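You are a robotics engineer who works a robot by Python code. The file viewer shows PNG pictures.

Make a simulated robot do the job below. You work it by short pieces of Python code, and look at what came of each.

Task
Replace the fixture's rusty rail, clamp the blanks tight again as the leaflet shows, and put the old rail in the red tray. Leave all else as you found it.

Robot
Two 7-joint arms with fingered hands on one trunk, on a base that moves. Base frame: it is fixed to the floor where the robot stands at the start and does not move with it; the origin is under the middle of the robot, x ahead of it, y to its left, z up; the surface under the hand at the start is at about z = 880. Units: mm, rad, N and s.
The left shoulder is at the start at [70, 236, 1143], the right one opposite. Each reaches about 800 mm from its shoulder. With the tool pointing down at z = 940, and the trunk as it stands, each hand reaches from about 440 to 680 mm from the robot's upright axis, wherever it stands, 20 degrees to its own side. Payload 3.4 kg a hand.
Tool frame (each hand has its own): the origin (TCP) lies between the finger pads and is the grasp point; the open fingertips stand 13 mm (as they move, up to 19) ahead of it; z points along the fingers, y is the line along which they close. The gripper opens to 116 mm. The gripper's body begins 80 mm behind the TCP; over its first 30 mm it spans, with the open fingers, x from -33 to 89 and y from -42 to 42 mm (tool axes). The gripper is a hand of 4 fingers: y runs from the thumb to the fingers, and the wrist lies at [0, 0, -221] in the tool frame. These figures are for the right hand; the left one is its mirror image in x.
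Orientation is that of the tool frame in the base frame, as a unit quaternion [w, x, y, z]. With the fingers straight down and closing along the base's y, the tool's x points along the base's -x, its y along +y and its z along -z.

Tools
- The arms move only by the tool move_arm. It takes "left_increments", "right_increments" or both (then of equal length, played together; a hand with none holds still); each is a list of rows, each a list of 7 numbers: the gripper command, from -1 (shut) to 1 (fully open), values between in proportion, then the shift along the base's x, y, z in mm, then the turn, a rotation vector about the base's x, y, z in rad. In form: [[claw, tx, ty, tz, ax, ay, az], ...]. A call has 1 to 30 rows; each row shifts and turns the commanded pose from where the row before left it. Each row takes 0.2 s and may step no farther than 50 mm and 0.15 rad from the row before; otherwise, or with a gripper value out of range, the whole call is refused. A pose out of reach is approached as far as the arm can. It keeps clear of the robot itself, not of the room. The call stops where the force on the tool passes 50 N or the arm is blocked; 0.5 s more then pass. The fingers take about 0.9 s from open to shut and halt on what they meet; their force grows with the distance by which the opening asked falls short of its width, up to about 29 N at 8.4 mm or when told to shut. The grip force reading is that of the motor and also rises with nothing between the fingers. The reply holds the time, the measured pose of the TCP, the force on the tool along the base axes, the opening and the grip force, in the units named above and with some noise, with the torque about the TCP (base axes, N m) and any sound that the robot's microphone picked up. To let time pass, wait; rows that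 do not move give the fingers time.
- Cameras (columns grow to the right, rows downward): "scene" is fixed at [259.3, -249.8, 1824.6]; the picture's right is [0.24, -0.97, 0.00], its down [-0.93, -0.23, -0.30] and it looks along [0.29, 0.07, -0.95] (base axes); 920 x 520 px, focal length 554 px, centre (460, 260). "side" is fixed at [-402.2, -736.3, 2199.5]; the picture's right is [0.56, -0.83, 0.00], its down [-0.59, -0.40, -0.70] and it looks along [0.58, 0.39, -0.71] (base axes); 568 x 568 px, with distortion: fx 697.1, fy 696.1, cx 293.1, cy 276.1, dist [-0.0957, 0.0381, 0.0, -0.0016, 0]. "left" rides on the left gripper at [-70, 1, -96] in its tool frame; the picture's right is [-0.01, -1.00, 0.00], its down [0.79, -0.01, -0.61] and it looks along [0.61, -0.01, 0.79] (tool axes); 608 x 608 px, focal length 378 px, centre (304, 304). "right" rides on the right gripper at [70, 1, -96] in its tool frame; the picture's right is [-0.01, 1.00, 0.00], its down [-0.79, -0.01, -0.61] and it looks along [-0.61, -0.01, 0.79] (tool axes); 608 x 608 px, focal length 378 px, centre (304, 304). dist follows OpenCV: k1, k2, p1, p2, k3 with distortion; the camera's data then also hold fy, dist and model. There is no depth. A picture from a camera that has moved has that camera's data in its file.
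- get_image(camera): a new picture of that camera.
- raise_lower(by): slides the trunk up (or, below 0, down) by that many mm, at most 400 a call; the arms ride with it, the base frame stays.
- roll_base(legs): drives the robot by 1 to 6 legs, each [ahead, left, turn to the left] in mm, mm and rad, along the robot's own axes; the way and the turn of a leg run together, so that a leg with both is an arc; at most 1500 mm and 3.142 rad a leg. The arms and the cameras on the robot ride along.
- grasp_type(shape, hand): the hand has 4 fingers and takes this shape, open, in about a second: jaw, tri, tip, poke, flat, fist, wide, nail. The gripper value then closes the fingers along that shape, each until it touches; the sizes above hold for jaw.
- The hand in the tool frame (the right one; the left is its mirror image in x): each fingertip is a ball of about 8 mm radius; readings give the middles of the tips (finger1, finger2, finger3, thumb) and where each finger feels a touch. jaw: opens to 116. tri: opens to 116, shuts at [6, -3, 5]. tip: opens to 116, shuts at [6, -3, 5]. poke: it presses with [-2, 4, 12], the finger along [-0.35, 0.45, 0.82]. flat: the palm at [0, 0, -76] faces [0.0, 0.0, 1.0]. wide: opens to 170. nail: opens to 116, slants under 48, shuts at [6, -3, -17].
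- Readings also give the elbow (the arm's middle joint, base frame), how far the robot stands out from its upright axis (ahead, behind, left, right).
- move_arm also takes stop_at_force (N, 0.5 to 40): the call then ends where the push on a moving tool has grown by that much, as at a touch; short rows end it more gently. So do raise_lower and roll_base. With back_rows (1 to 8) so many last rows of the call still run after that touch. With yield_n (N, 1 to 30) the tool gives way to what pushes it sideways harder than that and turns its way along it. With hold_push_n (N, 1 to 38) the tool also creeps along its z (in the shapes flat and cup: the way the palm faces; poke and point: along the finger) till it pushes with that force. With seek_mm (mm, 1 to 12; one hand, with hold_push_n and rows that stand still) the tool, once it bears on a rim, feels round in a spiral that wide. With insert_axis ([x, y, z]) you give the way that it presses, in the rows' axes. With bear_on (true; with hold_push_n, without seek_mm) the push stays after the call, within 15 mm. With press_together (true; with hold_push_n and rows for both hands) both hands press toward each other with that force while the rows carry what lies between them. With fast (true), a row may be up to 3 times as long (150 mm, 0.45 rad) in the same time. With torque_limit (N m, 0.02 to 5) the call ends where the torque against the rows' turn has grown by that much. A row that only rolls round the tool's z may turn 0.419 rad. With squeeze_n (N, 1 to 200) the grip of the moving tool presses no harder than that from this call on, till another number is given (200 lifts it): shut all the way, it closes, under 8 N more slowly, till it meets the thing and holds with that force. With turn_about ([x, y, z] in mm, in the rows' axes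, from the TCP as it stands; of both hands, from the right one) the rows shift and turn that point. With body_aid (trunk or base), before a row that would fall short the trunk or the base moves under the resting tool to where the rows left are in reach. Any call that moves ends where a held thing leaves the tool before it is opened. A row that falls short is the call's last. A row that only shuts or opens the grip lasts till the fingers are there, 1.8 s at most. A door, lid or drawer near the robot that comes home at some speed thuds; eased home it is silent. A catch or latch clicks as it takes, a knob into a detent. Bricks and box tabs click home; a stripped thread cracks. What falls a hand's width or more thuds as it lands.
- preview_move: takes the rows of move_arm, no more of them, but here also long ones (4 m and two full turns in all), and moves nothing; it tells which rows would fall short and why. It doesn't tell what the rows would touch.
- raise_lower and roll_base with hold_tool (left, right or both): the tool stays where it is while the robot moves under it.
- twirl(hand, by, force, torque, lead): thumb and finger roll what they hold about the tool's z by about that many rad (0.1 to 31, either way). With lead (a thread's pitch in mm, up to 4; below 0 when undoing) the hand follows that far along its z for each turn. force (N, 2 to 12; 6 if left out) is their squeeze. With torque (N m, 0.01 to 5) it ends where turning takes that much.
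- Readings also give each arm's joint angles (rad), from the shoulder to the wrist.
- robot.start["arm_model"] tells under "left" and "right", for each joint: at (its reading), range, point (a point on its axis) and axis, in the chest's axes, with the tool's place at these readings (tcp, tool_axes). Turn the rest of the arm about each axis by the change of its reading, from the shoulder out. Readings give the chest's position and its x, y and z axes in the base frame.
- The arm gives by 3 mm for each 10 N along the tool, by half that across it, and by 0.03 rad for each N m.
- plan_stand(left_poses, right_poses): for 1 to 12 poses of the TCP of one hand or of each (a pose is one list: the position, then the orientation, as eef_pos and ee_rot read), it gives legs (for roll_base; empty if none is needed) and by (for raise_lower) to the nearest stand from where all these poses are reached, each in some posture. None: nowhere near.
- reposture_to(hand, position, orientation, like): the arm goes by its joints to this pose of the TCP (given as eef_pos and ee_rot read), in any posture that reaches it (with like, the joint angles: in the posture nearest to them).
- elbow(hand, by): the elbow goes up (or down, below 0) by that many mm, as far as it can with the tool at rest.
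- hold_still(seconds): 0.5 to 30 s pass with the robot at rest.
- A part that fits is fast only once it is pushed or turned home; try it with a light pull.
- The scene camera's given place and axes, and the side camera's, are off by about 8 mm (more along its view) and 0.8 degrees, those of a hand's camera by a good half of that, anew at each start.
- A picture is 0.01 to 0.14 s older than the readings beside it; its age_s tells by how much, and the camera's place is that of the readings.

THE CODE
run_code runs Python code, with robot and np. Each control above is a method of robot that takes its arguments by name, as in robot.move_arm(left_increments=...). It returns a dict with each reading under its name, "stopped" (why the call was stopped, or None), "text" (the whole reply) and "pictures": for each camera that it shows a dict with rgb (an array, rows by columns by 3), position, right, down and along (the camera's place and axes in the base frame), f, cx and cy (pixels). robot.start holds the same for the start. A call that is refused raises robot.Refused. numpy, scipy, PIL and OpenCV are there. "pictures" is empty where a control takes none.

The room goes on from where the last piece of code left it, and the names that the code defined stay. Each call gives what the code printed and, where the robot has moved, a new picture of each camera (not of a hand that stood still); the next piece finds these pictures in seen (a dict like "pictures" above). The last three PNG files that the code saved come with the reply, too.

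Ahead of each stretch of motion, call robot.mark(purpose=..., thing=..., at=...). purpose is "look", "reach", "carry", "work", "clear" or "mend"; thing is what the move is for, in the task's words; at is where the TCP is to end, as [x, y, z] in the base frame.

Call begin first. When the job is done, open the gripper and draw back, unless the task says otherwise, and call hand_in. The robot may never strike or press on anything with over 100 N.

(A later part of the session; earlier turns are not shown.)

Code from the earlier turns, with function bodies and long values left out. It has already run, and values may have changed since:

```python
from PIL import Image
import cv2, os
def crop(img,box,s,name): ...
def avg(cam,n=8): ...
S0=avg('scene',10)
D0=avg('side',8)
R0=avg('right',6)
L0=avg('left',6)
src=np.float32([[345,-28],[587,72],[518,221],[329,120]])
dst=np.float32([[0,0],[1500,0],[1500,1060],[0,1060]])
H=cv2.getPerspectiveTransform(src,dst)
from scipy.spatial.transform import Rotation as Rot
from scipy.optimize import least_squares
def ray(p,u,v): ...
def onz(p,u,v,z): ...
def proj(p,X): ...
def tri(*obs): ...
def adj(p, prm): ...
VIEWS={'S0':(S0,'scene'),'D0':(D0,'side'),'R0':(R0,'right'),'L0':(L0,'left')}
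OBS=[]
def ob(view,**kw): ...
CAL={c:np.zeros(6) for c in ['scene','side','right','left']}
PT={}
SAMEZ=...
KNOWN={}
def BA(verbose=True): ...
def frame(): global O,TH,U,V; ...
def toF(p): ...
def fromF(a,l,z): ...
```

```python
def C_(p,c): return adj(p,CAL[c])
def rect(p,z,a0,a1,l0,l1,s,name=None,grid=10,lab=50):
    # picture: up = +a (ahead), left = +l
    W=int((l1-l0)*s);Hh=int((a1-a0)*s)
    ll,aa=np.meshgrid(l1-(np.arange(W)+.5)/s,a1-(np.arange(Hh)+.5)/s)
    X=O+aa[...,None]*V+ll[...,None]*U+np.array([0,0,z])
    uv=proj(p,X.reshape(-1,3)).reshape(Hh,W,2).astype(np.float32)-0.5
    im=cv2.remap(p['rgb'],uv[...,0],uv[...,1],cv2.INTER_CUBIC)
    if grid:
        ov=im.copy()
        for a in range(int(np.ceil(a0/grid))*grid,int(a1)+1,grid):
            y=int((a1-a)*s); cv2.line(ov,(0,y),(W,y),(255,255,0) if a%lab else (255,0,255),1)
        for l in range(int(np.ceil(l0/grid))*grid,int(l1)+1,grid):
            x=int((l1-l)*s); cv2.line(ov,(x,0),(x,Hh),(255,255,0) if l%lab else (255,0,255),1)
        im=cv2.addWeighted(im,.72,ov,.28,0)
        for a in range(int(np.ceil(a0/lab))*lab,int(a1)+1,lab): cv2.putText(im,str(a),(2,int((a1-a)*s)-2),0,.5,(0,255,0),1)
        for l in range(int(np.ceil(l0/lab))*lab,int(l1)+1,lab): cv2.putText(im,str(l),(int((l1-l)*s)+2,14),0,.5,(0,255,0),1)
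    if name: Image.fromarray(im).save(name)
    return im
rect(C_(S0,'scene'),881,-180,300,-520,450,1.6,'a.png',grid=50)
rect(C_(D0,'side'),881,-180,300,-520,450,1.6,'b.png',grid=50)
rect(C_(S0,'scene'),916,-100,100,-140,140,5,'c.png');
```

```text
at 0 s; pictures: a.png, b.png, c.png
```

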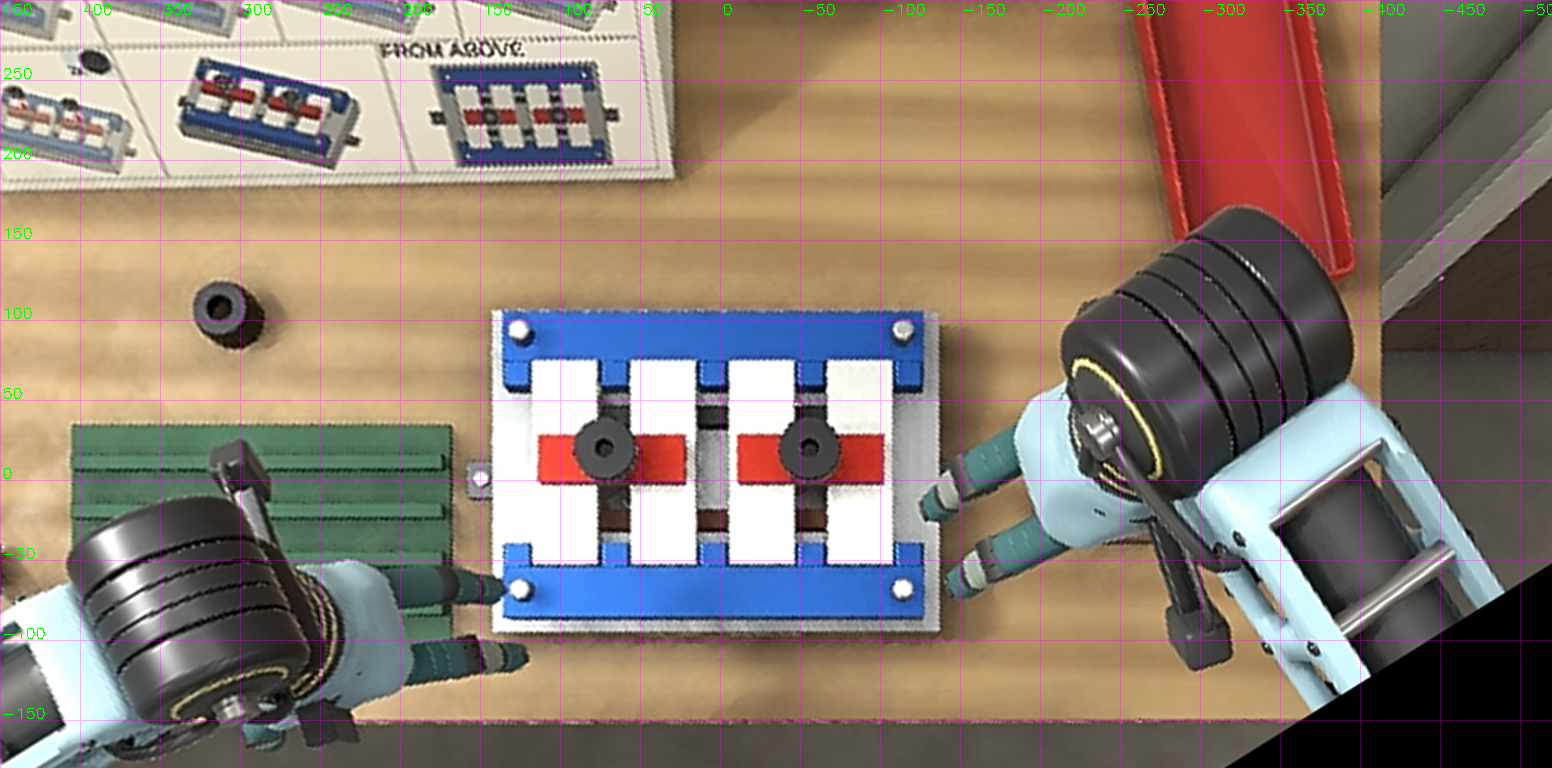

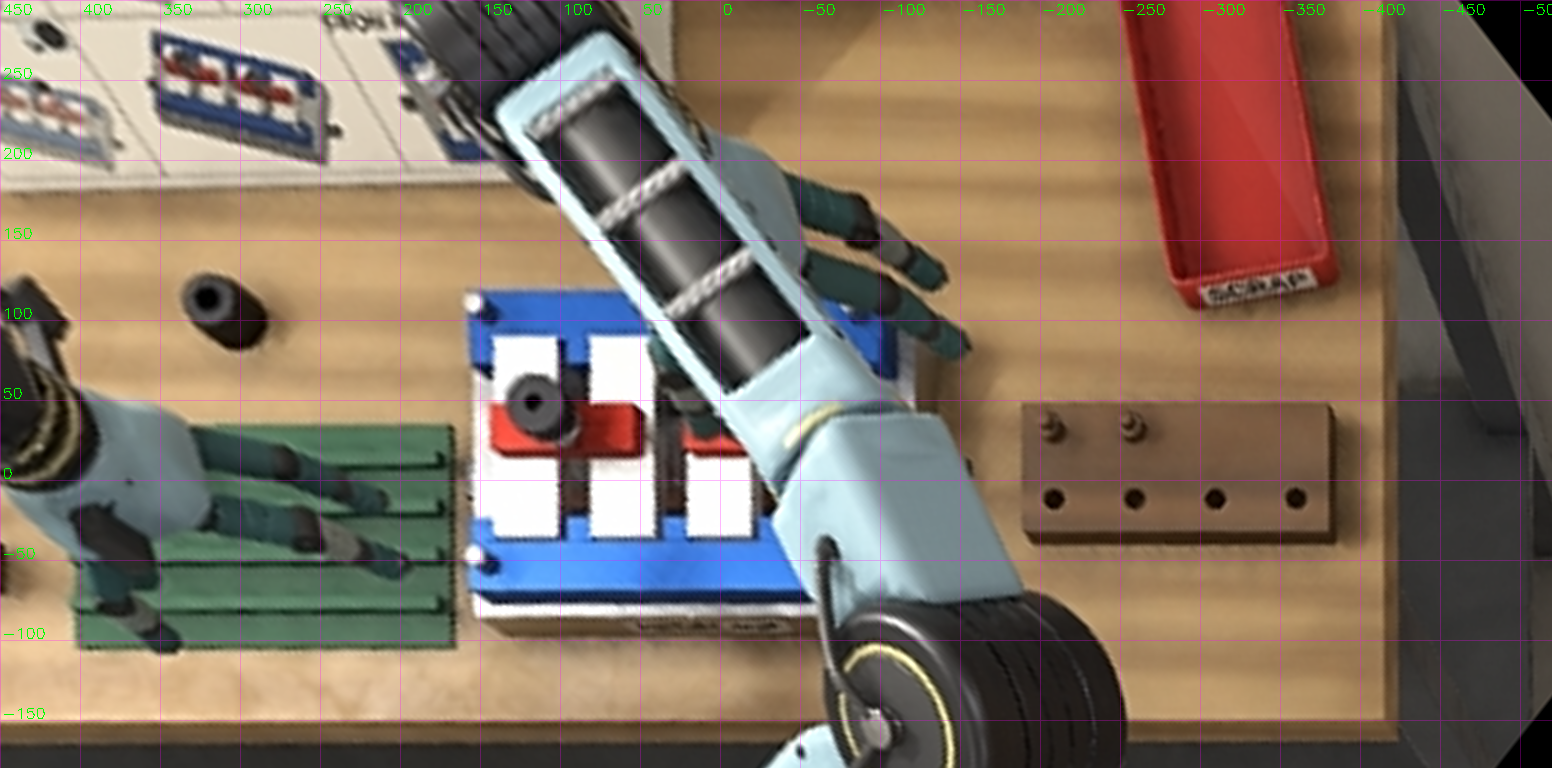

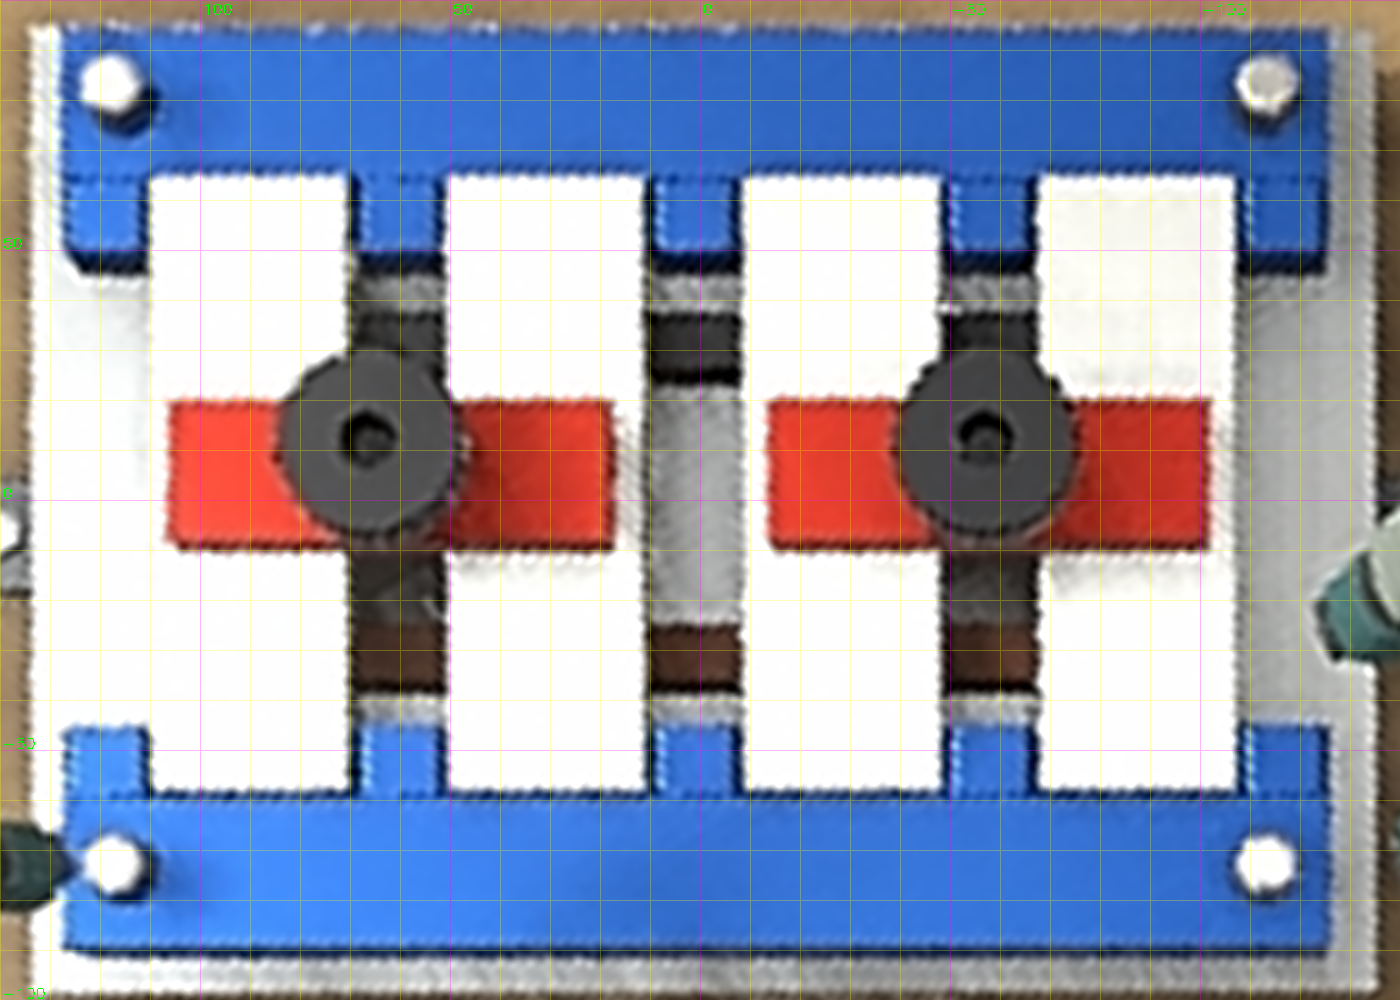

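```python
from scipy.spatial.transform import Slerp
R0m=np.diag([-1.,1,-1])
def RY(yaw): return Rot.from_euler('z',yaw)*Rot.from_matrix(R0m)
def q2R(q): return Rot.from_quat([q[1],q[2],q[3],q[0]])
def R2q(R): q=R.as_quat(); return [q[3],q[0],q[1],q[2]]
LAST=robot.start
GRIP={'left':1.0,'right':1.0}
def pose(h,r=None):
    r=r or LAST; return np.array(r[h+'_eef_pos'],float),q2R(r[h+'_ee_rot'])
def g_of(w): return float(np.clip(w/58.0-1,-1,1))
def yaw_of(R): y=R.as_matrix()[:,1]; return np.arctan2(-y[0],y[1])
def show(h,r=None):
    r=r or LAST; p,R=pose(h,r); z=R.as_matrix()[:,2]
    print(h,'t',r['time_s'],'F-frame',toF(p),'yaw-TH %.2f'%np.degrees(yaw_of(R)-TH),'tilt',np.degrees([z@V,z@U]),'F',np.array([np.dot(r[h+'_ft_force'],V),np.dot(r[h+'_ft_force'],U),r[h+'_ft_force'][2]]),'T',r[h+'_torque'],'w',r[h+'_grip_width'],'gf',r[h+'_grip_force'],'stop',r['stopped'])
def extra(r):
    return [l for l in r['text'].split('\n') if not any(l.startswith(k) for k in ('time_s','left_eef','left_ee_','left_ft','left_torque','left_grip','left_shape','left_finger','left_joint','left_elbow','right_eef','right_ee_','right_ft','right_torque','right_grip','right_shape','right_finger','right_joint','right_elbow','trunk travel','robot x','stands out','chest '))]
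def make_rows(p0,R0_,g0,pts,R1=None,g1=None,v=40,acc=14,blend=25,rspan=(0,1),gspan=(0,1),vend=None,n=None):
    P=[np.array(p0,float)]+[np.array(p,float) for p in pts]
    D=[P[0]]
    for i in range(1,len(P)-1):
        a,b,c=P[i-1],P[i],P[i+1]; la=np.linalg.norm(a-b); lc=np.linalg.norm(c-b)
        if la<1e-6 or lc<1e-6: continue
        bl=blend[i-1] if hasattr(blend,'__len__') else blend
        s=b+(a-b)/la*min(bl,la*(.5 if i>1 else .9)); e=b+(c-b)/lc*min(bl,lc*(.5 if i<len(P)-2 else .9))
        for t in np.linspace(0,1,12): D.append((1-t)**2*s+2*t*(1-t)*b+t*t*e)
    D.append(P[-1]); D=np.array(D)
    S=np.r_[0,np.cumsum(np.linalg.norm(np.diff(D,axis=0),axis=1))]; L=S[-1]
    R1=R1 if R1 is not None else R0_; g1=g0 if g1 is None else g1
    rv=(R1*R0_.inv()).as_rotvec(); ang=np.linalg.norm(rv)
    def prof(n):
        k=np.arange(n)+.5; w=np.minimum(np.minimum(k*acc,(n-k)*(vend or acc)),v); return w
    if n is None:
        n=1
        while prof(n).sum()<L: n+=1
    sm=lambda x:(lambda t:0.5*t+0.5*t*t*(3-2*t))(np.clip(x,0,1))
    while True:
        w=prof(n); f=np.r_[0,np.cumsum(w)]/w.sum()
        fr=sm((f-rspan[0])/(rspan[1]-rspan[0]))
        if ang*np.diff(fr).max()<=0.145: break
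        n+=1
    X=np.stack([np.interp(f*L,S,D[:,k]) for k in range(3)],1) if L>1e-6 else np.repeat(D[:1],n+1,0)
    fg=np.clip((f-gspan[0])/(gspan[1]-gspan[0]),0,1)
    return [[float(g0+(g1-g0)*fg[i+1])]+list(map(float,X[i+1]-X[i]))+list(map(float,rv*(fr[i+1]-fr[i]))) for i in range(n)]
def run(h,rows,quiet=False,**kw):
    global LAST
    LAST=robot.move_arm(**{h+'_increments':rows},**kw); GRIP[h]=rows[-1][0]
    if not quiet:
        show(h); e=extra(LAST)
        if e: print('   ',e)
    return LAST
def go(h,pts,yaw=None,w=None,R1=None,kw={},preview=False,**k):
    p,R=pose(h)
    if yaw is not None: R1=RY(TH+yaw)
    rows=make_rows(p,R,GRIP[h],[fromF(*q) for q in pts],R1,None if w is None else g_of(w),**k)
    if preview: print(len(rows),robot.preview_move(**{h+'_increments':rows})['text']); return rows
    return run(h,rows,**kw)
def mark(purpose,thing,at): robot.mark(purpose=purpose,thing=thing,at=[float(x) for x in fromF(*at)])
print(toF(pose('right')[0]),toF(pose('left')[0]))
r=robot.get_image(camera='right'); print(r['text'])
go('right',[(0,-58,1060),(0,-58,1015)],yaw=0,w=62,preview=True)
mark('reach','right clamp nut',(0,-58,1015))
LAST=robot.grasp_type(shape='tip',hand='right'); print(LAST['text'])
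```

```text
[ -56.33 -190.62 1133.1 ] [-123.9   163.84 1036.9 ]
taken
8 every row is in reach
right fingertips at the last pose, as now bent (base frame): [[459.0, -215.0, 1011.0], [495.0, -227.0, 1011.0], [454.0, -352.0, 1011.0], [418.0, -340.0, 1011.0]]
time_s: 0.9
left_eef_pos: [411.0, -34.1, 1036.8]
left_ee_rot: [-0.001, 0.0, 1.0, 0.0]
left_ft_force: [0.3, -0.3, 0.3]
left_torque: [0.0, 0.04, 0.0]
left_grip_width: 115.9
left_grip_force: 0.0
left_shape: jaw
left_fingertips: [[-18.8, 65.8, 5.5], [19.3, 66.4, 5.7], [19.2, -65.4, 4.7], [-19.2, -66.0, 4.8]]
left_joint angles: [1.63, 0.155, -1.278, 1.585, -1.506, 1.873, -0.122]
left_elbow: [343.9, 249.9, 1170.4]
right_eef_pos: [363.9, -392.5, 1133.3]
right_ee_rot: [0.0, 0.0, 1.0, 0.001]
right_ft_force: [0.9, 0.0, 0.1]
right_torque: [-0.01, 0.02, 0.05]
right_grip_width: 115.9
right_grip_force: 0.0
right_shape: tip
right_fingertips: [[18.8, 65.7, 4.8], [-19.0, 65.7, 5.4], [-19.4, -65.6, 5.3], [19.1, -65.8, 5.3]]
right_joint angles: [0.188, 2.155, 0.134, 1.859, -0.916, 1.7, 1.885]
right_elbow: [72.1, -464.5, 1301.0]
trunk travel left (down, up): [-650.0, 290.0]
robot x, y, heading: [0.5, 0.9, -0.002]
stands out: [505.0, 263.0, 312.0, 537.0]
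chest position: [2.9, -1.9, 1143.5]
chest axes: [[1.0, 0.0, -0.0023], [0.0, 1.0, 0.0014], [0.0023, -0.0014, 1.0]]
at 1 s; pictures: scene, side
```

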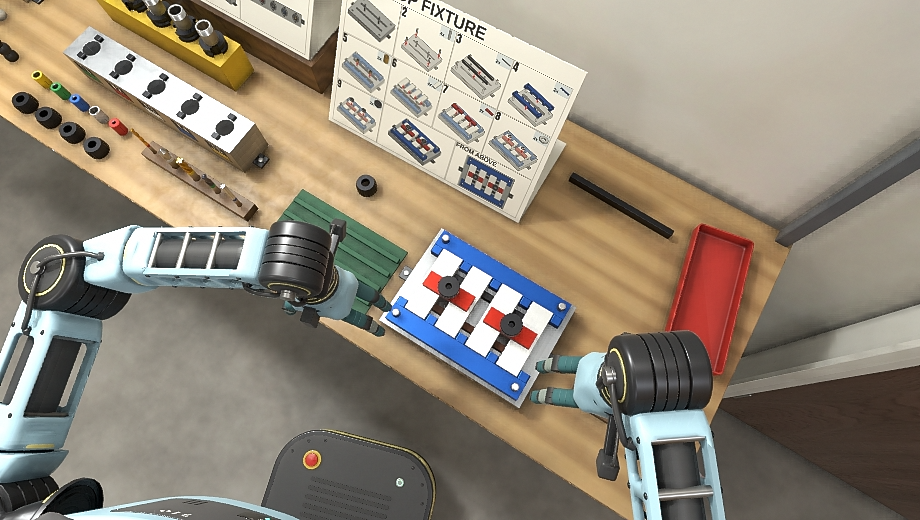

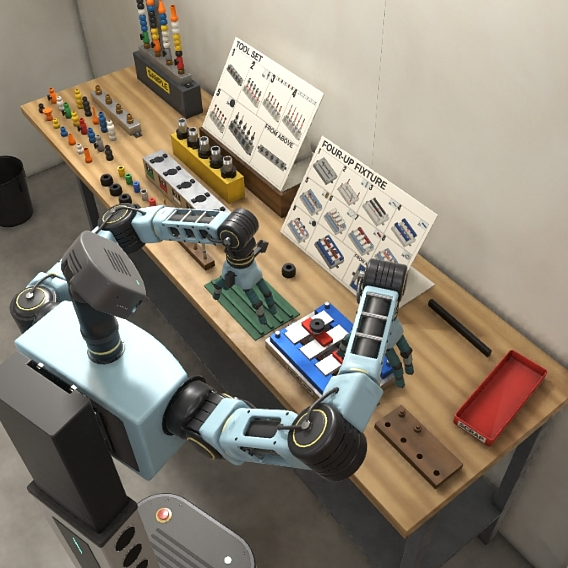

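```python
mark('reach','right clamp nut',(0,-58,1010))
go('right',[(0,-58,1060),(0,-58,1010)],yaw=0,w=62)
print(LAST['right_fingertips'],LAST['right_joint angles'])
def snap(cam,name=None,n=4):
    ims=[];ps=[]
    for i in range(n):
        p=robot.get_image(camera=cam)['pictures'][cam]; ims.append(p['rgb'].astype(np.float32)); ps.append(p)
    p=dict(p); p['rgb']=np.clip(np.mean(ims,0),0,255).astype(np.uint8)
    for k in('position','right','down','along'): p[k]=np.mean([q[k] for q in ps],0)
    if name: VIEWS[name]=(p,cam)
    return p
R1=snap('right','R1'); print(R1['position'])
crop(R1['rgb'],(0,0,608,608),2.4,'a.png')
```

```text
right t 4.2 F-frame [  -2.77  -56.43 1011.3 ] yaw-TH 0.30 tilt [-0.08 -0.24] F [ 0.29  1.04 -0.5 ] T [0.0, 0.02, -0.01] w 61.9 gf 0.1 stop None
    ["right joints allow a turn about the tool's z of: [0.698, -5.585]"]
[[19.4, 39.1, 4.1], [-18.1, 38.8, 3.8], [-18.8, -38.4, 3.6], [19.4, -38.3, 5.1]] [-0.522, 2.356, 0.506, 1.838, -0.955, 1.272, 2.461]
[ 390.7 -259.7 1107. ]
at 4 s; pictures: scene, right, side, a.png
```

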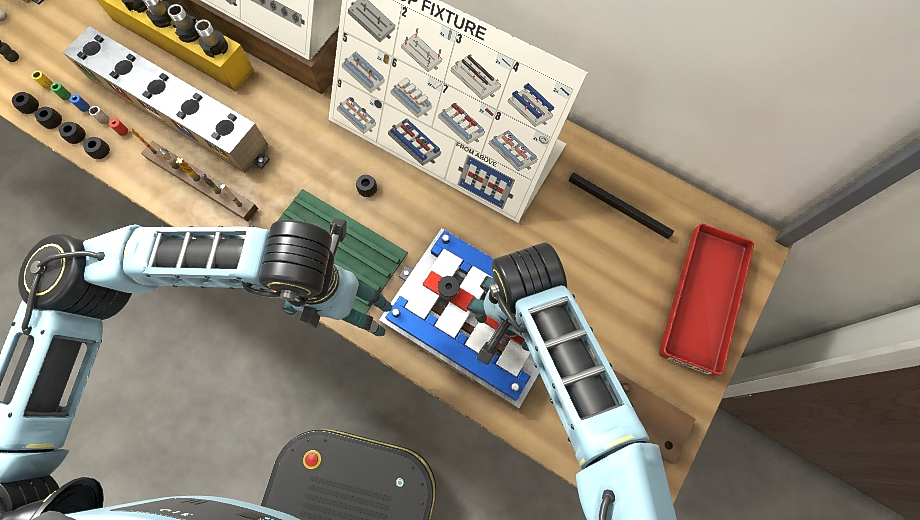

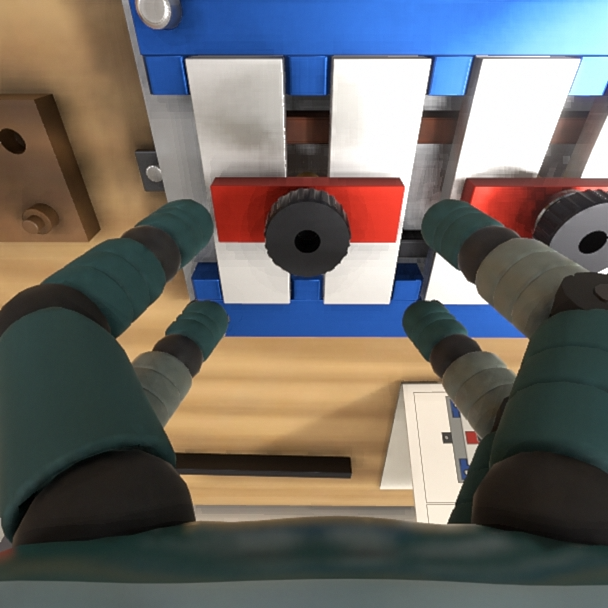

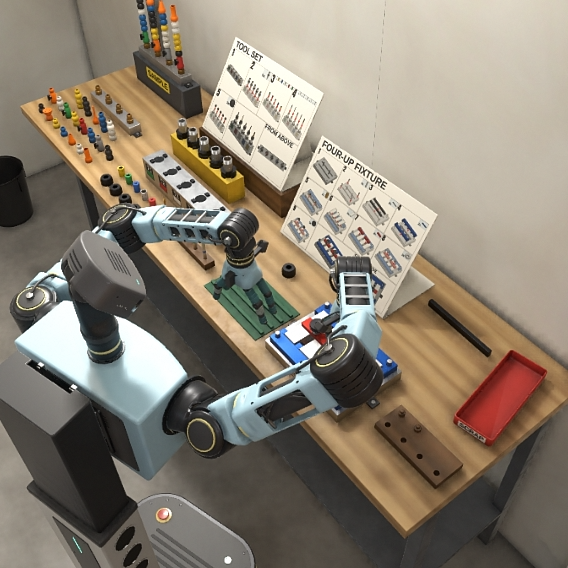

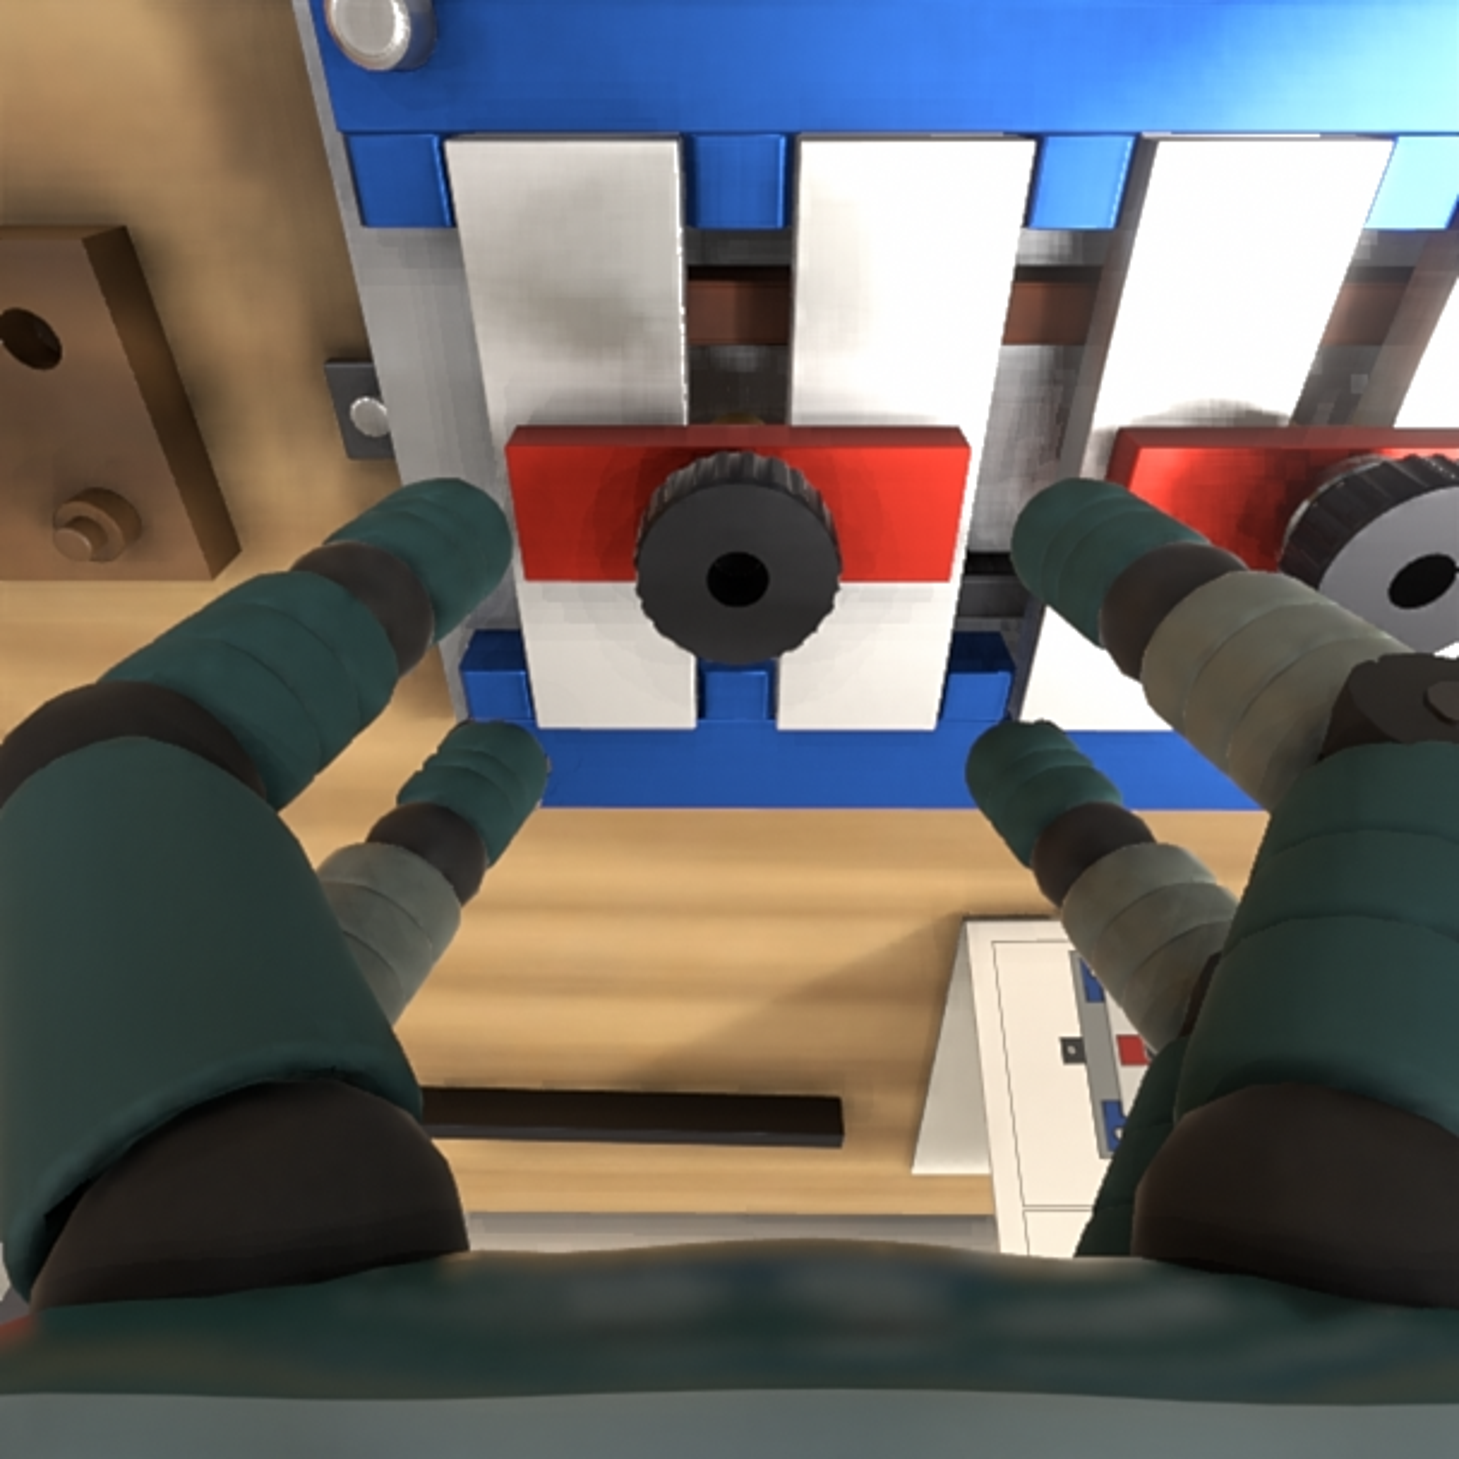

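```python
def obs(view,s,x0=0,y0=0,**kw):
    for k,v in kw.items(): OBS.append((view,k,(x0+v[0]/s,y0+v[1]/s)))
obs('R1',2.4,nut2=(738,579),b4NR=(446,141),b4NL=(679,140),b3NR=(801,140),b3NL=(1035,140),b2NR=(1157,140),b2NL=(1394,140),b4FR=(538,727),b4FL=(696,728),b3FR=(778,729),b3FL=(936,729),
    nut1=(1422,581),NR=(368,22),h1=(30,340),p1=(72,543),s2NR=(507,446),s2NL=(971,446),s2FL=(951,581),s2FR=(524,580),tabR=(369,416),t34R=(699,228),t34L=(783,228),tRR=(362,227))
obs('R0',4,300,80,s2NR=(378,590),s2NL=(733,703),s2FL=(665,808),s2FR=(327,703),tabR=(127,479),t34L=(648,489),tRR=(338,383))
obs('S0',5,360,200,s2FL=(657,535),s2FR=(888,671),s2NL=(617,606))
SAMEZ.append(['s2NR','s2NL','s2FL','s2FR'])
BA(); O_old=O.copy(); frame(); print(O,np.degrees(TH))
for n in PT: print(n,toF(PT[n]))
r1=C_(R1,'right')
for z in (912,914,916,918,920): print(z,[toF(onz(r1,740/2.4,v/2.4,z)) for v in (266,281,345)], toF(onz(r1,990/2.4,552/2.4,z)),toF(onz(r1,990/2.4,575/2.4,z)))
# fingertips as seen against as reported
p,R=pose('right')
im=cv2.resize(R1['rgb'],None,fx=2.4,fy=2.4,interpolation=cv2.INTER_CUBIC)
for t in LAST['right_fingertips']:
    X=p+R.apply(t); uv=proj(r1,X)*2.4; d=(X-r1['position'])@r1['along']
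    cv2.circle(im,tuple(int(x) for x in uv),int(8*377.7/d*2.4),(255,255,0),1)
Image.fromarray(im[380:900,350:1200]).save('a.png')
```

```text
scene [-0.17 -5.48  5.98] [0.88 0.11 0.22]
side [-0.92 -0.01 -0.9 ] [ 0.16 -0.46  0.34]
right [-2.78  0.92 -0.66] [-0.01  0.32 -0.11]
left [-0.25 -0.74  0.18] [ 0.06 -0.01  0.08]
rms 0.25942824024285227 []
[ 478.31 -228.99    0.  ] -18.33886514621375
FL [ 75.77 112.91 940.26]
FR [  75.36 -112.53  940.26]
NL [-75.77 112.18 940.26]
NR [ -75.36 -112.55  940.29]
b1FL [ 60.78 105.45 932.43]
b1FR [ 60.79  68.38 932.42]
b1NL [-60.2  105.88 932.44]
b1NR [-60.48  68.07 932.47]
b2FL [ 60.54  47.57 932.41]
b2FR [ 60.1    9.79 932.42]
b2NL [-60.29  48.19 932.36]
b2NR [-60.29   9.66 932.41]
b3FL [ 60.01  -9.64 932.43]
b3FR [ 60.05 -47.98 932.41]
b3NL [-60.27 -10.2  932.41]
b3NR [-60.21 -48.25 932.47]
b4FL [ 59.8  -67.85 932.45]
b4FR [  59.47 -106.29  932.47]
b4NL [-60.21 -68.22 932.35]
b4NR [ -60.01 -106.24  932.34]
collet [101.9  305.02 901.18]
h1 [ -20.25 -214.91  896.13]
h2 [ -20.49 -264.7   896.14]
h3 [ -20.52 -314.42  896.13]
h4 [ -20.71 -363.96  896.13]
matFR [ 33.63 168.11 881.21]
matNR [-104.25  167.12  881.22]
nut1 [  0.31  58.53 969.04]
nut2 [  0.14 -58.38 968.99]
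p1 [  21.39 -215.17  911.08]
p2 [  21.3  -265.21  911.05]
plFL [ 97.38 135.78 907.95]
plFR [  96.18 -134.03  907.95]
plNL [-97.1  134.7  907.96]
plNR [ -96.99 -135.57  907.95]
tabL [ -6.58 140.43 920.  ]
s2FL [ 13.22 -15.39 945.05]
s2FR [  12.95 -100.94  945.11]
s2NL [-14.34 -15.94 945.01]
s2NR [ -14.23 -100.61  944.92]
t34L [-46.68 -50.47 926.74]
t34R [-45.77 -65.51 920.  ]
tRR [ -47.49 -123.31  931.07]
tabR [  -0.72 -147.18  887.6 ]
912 [array([-37.85, -57.7 , 912.  ]), array([-35.17, -57.69, 912.  ]), array([-23.16, -57.6 , 912.  ])] [ 23.32   1.87 912.  ] [ 29.37   2.92 912.  ]
914 [array([-38.21, -57.72, 914.  ]), array([-35.56, -57.7 , 914.  ]), array([-23.67, -57.62, 914.  ])] [ 22.34   1.24 914.  ] [ 28.33   2.29 914.  ]
916 [array([-38.57, -57.74, 916.  ]), array([-35.94, -57.72, 916.  ]), array([-24.18, -57.64, 916.  ])] [ 21.35   0.62 916.  ] [ 27.28   1.65 916.  ]
918 [array([-38.93, -57.76, 918.  ]), array([-36.33, -57.74, 918.  ]), array([-24.69, -57.66, 918.  ])] [ 20.37  -0.01 918.  ] [ 26.23   1.01 918.  ]
920 [array([-39.29, -57.78, 920.  ]), array([-36.72, -57.76, 920.  ]), array([-25.2 , -57.68, 920.  ])] [ 19.38  -0.64 920.  ] [ 25.19   0.38 920.  ]
at 4 s; pictures: a.png
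```

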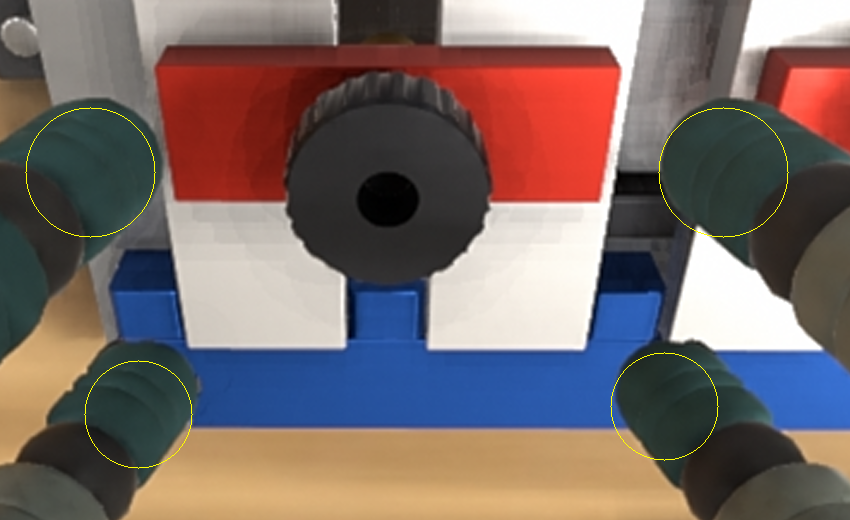

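```python
mark('reach','right clamp nut',(0,-58.4,984))
go('right',[(0,-58.4,984)],yaw=0,w=42)
print(LAST['right_fingertips'],LAST['right_joint angles'],LAST['chest position'])
```

```text
right t 5.5 F-frame [  0.65 -58.9  983.4 ] yaw-TH -0.30 tilt [0.21 0.15] F [-0.06 -0.44  0.3 ] T [-0.01, 0.02, 0.01] w 40.5 gf 0.1 stop None
    ["right joints allow a turn about the tool's z of: [0.698, -5.585]"]
[[19.3, 26.8, 4.7], [-18.9, 27.2, 3.6], [-18.6, -26.9, 4.2], [18.9, -27.7, 4.4]] [-0.567, 2.356, 0.476, 1.848, -0.988, 1.199, 2.47] [3.4, -1.6, 1143.4]
at 5 s; pictures: scene, right, side
```

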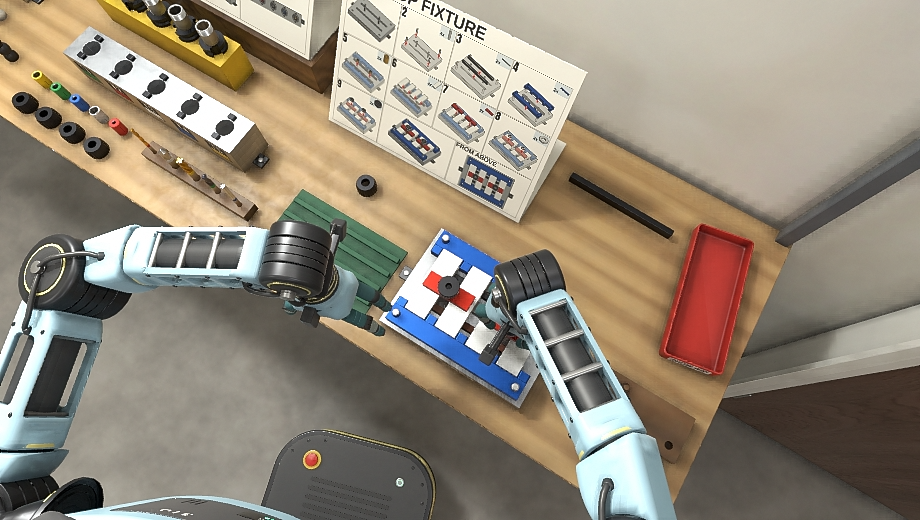

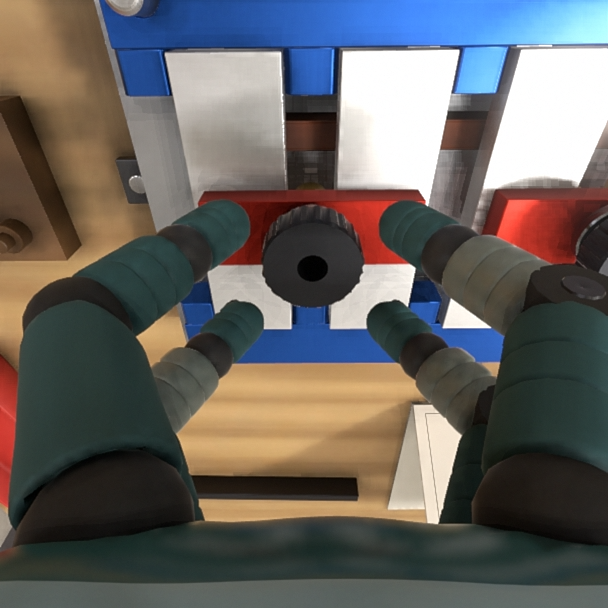

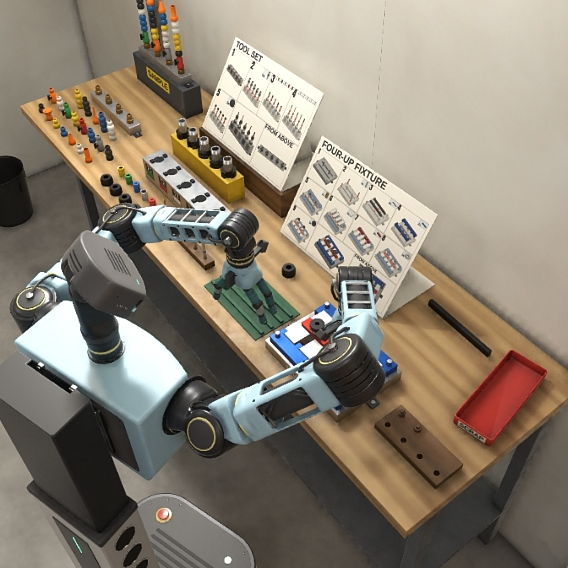

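```python
R2=snap('right','R2')
mark('reach','right clamp nut',(0,-58.4,964))
go('right',[(0.1,-58.4,964)],yaw=0,w=32)
run('right',[[-1,0,0,0,0,0,0]])
print(LAST['text'])
```

```text
right t 6.8 F-frame [ -1.31 -59.97 965.6 ] yaw-TH 0.17 tilt [-0.23 -0.04] F [ 0.22  0.28 -0.2 ] T [0.03, 0.02, 0.01] w 30.6 gf 0.0 stop None
    ["right joints allow a turn about the tool's z of: [0.698, -5.585]"]
right t 8.3 F-frame [ -1.66 -59.56 963.2 ] yaw-TH 0.28 tilt [-0.09 -0.13] F [-1.33  1.14 -0.3 ] T [-0.05, -0.11, 0.06] w 9.6 gf 25.8 stop None
    ['left_mean force: [0.07, 0.0, 0.19]', 'right_mean force: [0.06, -0.02, -0.04]', 'right_touch: [[15.6, 5.7, 1.7], [-14.8, 11.0, 4.7], [-15.0, -12.4, 4.7], [15.7, -2.3, 3.0]]', "right joints allow a turn about the tool's z of: [0.698, -5.585]"]
time_s: 8.3
left_eef_pos: [411.5, -34.1, 1037.1]
left_ee_rot: [-0.001, 0.0, 1.0, 0.0]
left_ft_force: [0.3, 0.1, -0.1]
left_mean force: [0.07, 0.0, 0.19]
left_torque: [-0.01, 0.02, 0.01]
left_grip_width: 115.9
left_grip_force: 0.1
left_shape: jaw
left_fingertips: [[-18.8, 65.8, 5.5], [19.3, 66.4, 5.7], [19.2, -65.4, 4.7], [-19.2, -66.0, 4.8]]
left_joint angles: [1.632, 0.154, -1.276, 1.583, -1.506, 1.874, -0.122]
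left_elbow: [343.9, 249.9, 1170.4]
right_eef_pos: [458.0, -285.0, 963.2]
right_ee_rot: [-0.001, 0.157, 0.988, -0.001]
right_ft_force: [-0.9, 1.5, -0.3]
right_mean force: [0.06, -0.02, -0.04]
right_torque: [-0.05, -0.11, 0.06]
right_grip_width: 9.6
right_grip_force: 25.8
right_shape: tip
right_fingertips: [[18.8, 6.8, 1.7], [-19.0, 14.2, 4.3], [-18.7, -15.8, 3.6], [19.8, -3.7, 1.9]]
right_touch: [[15.6, 5.7, 1.7], [-14.8, 11.0, 4.7], [-15.0, -12.4, 4.7], [15.7, -2.3, 3.0]]
right_joint angles: [-0.6, 2.358, 0.459, 1.864, -1.009, 1.152, 2.475]
right_elbow: [206.3, -421.2, 1296.1]
right joints allow a turn about the tool's z of: [0.698, -5.585]
trunk travel left (down, up): [-650.0, 290.0]
robot x, y, heading: [0.5, 0.9, -0.002]
stands out: [508.0, 263.0, 312.0, 498.0]
chest position: [3.4, -0.6, 1143.0]
chest axes: [[1.0, 0.0001, -0.003], [-0.0001, 1.0, 0.0009], [0.003, -0.0009, 1.0]]
at 8 s; pictures: scene, right, side
```

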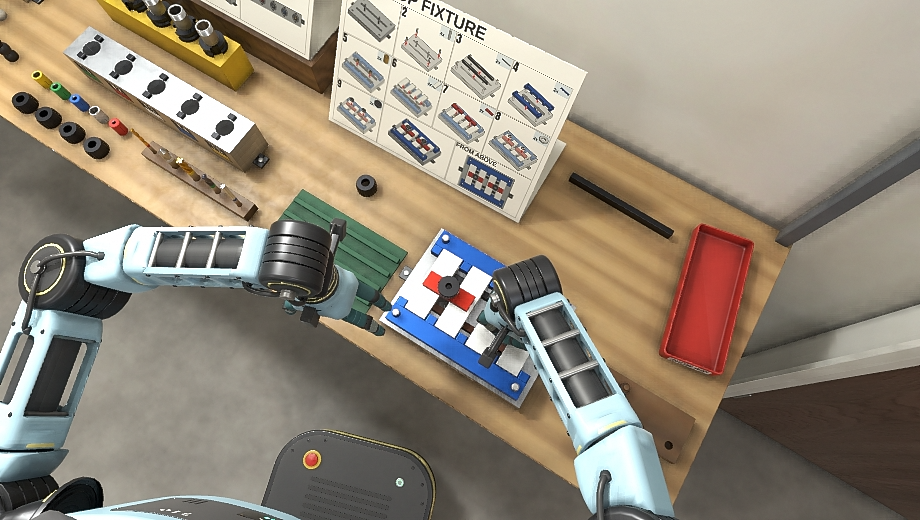

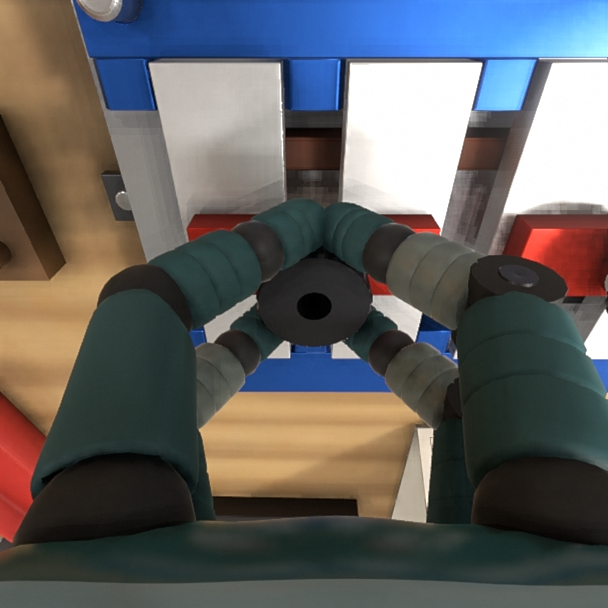

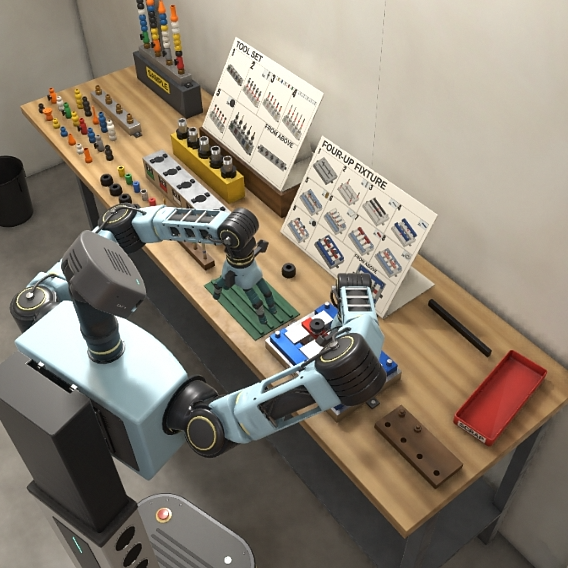

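```python
R3=snap('right','R3')
mark('work','right clamp nut',(0,-58.6,963.5))
p,R=pose('right'); c=R.apply([-1.5,0.3,0])
run('right',[[-1,0,0,0,0,0,0.05]]*2,turn_about=list(map(float,c)))
print(LAST['right_fingertips'])
p,R=pose('right'); c=R.apply([-1.5,0.3,0])
run('right',[[-1,0,0,0,0,0,0.1]]*3,turn_about=list(map(float,c)),torque_limit=1.5)
print(LAST['right_fingertips'])
R4=snap('right')
im=np.hstack([cv2.resize(x['rgb'][200:400,215:415],None,fx=3.5,fy=3.5,interpolation=cv2.INTER_CUBIC) for x in (R3,R4)])
Image.fromarray((255*(im/255.)**0.6).astype(np.uint8)).save('a.png')
```

```text
right t 9.3 F-frame [ -1.91 -59.75 963.1 ] yaw-TH 5.48 tilt [0.22 0.05] F [-3.95  1.75  0.2 ] T [-0.04, -0.13, -0.09] w 8.9 gf 29.0 stop None
    ['right_touch: [[14.2, 4.0, 2.6], [-15.2, 10.4, 4.0], [-15.8, -12.4, 3.6], [14.0, -1.3, 0.1]]', "right joints allow a turn about the tool's z of: [0.698, -5.411]"]
[[19.4, 5.3, 2.1], [-19.0, 14.2, 4.3], [-18.7, -15.8, 3.6], [20.1, -2.0, -0.2]]
right t 10.8 F-frame [ -1.22 -60.25 964.6 ] yaw-TH 22.92 tilt [0. 0.] F [-6.29  1.5   0.7 ] T [0.05, -0.2, -0.07] w 8.9 gf 29.3 stop None
    ['right_touch: [[15.5, 4.4, 1.8], [-15.0, 10.9, 3.5], [-16.0, -11.7, 3.8], [17.2, -0.4, 0.5]]', "right joints allow a turn about the tool's z of: [1.047, -5.236]"]
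[[19.4, 5.3, 2.1], [-19.0, 14.2, 4.3], [-18.7, -15.8, 3.6], [20.1, -2.0, -0.2]]
at 11 s; pictures: scene, right, side, a.png
```

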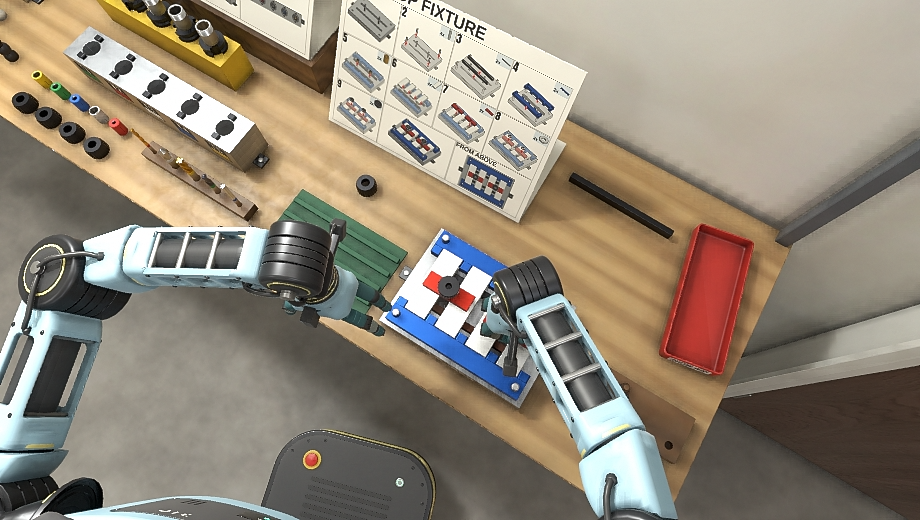

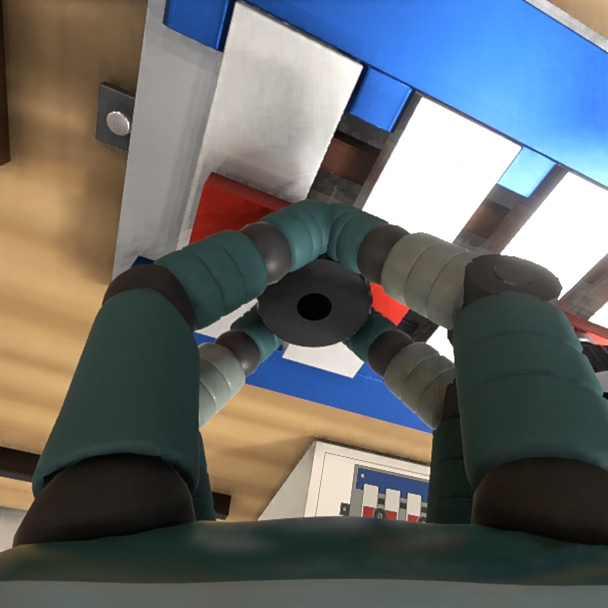

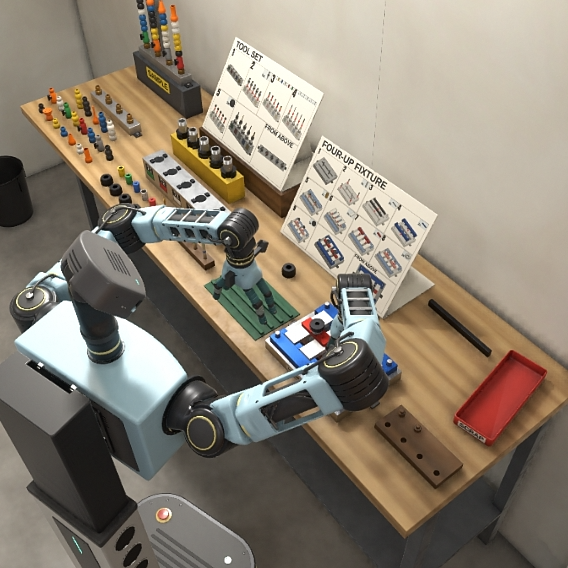

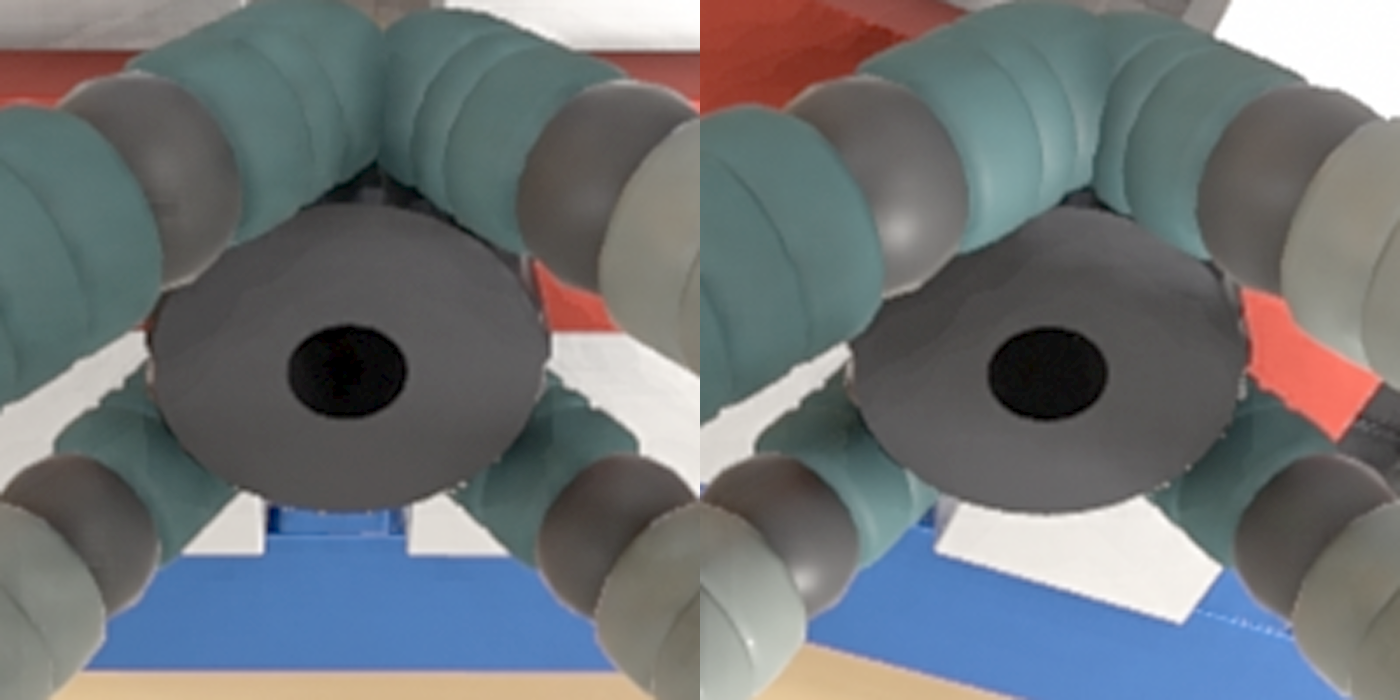

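```python
def hole(p,uv,rad=22,thr=None):
    x,y=int(uv[0]),int(uv[1]); g=p['rgb'][y-rad:y+rad,x-rad:x+rad].astype(float).mean(2)
    g=cv2.resize(g,None,fx=4,fy=4,interpolation=cv2.INTER_CUBIC)
    thr=thr or (np.percentile(g,5)+np.percentile(g,75))/2
    n,lab,st,cen=cv2.connectedComponentsWithStats((g<thr).astype(np.uint8))
    i=1+np.argmin(np.linalg.norm(cen[1:]-rad*4,axis=1)+1e3*(st[1:,4]<300))
    return (x-rad+(cen[i][0]+.5)/4,y-rad+(cen[i][1]+.5)/4)
VIEWS['R4']=(R4,'right')
for nm,pp in (('R1',R1),('R2',R2),('R3',R3),('R4',R4)):
    c=C_(pp,'right'); uv=hole(pp,proj(c,PT['nut2'])); print(nm,np.round(uv,1),toF(onz(c,*uv,969)))
crop(R2['rgb'],(80,0,608,380),2.8,'a.png')
crop(R4['rgb'],(80,0,608,380),2.8,'b.png')
```

```text
R1 [307.4 241.6] [  0.53 -58.24 969.  ]
R2 [312.6 268.6] [  0.76 -57.81 969.  ]
R3 [314.3 306.3] [ -0.01 -58.18 969.  ]
R4 [314.3 306.8] [ -1.53 -59.64 969.  ]
at 11 s; pictures: a.png, b.png
```

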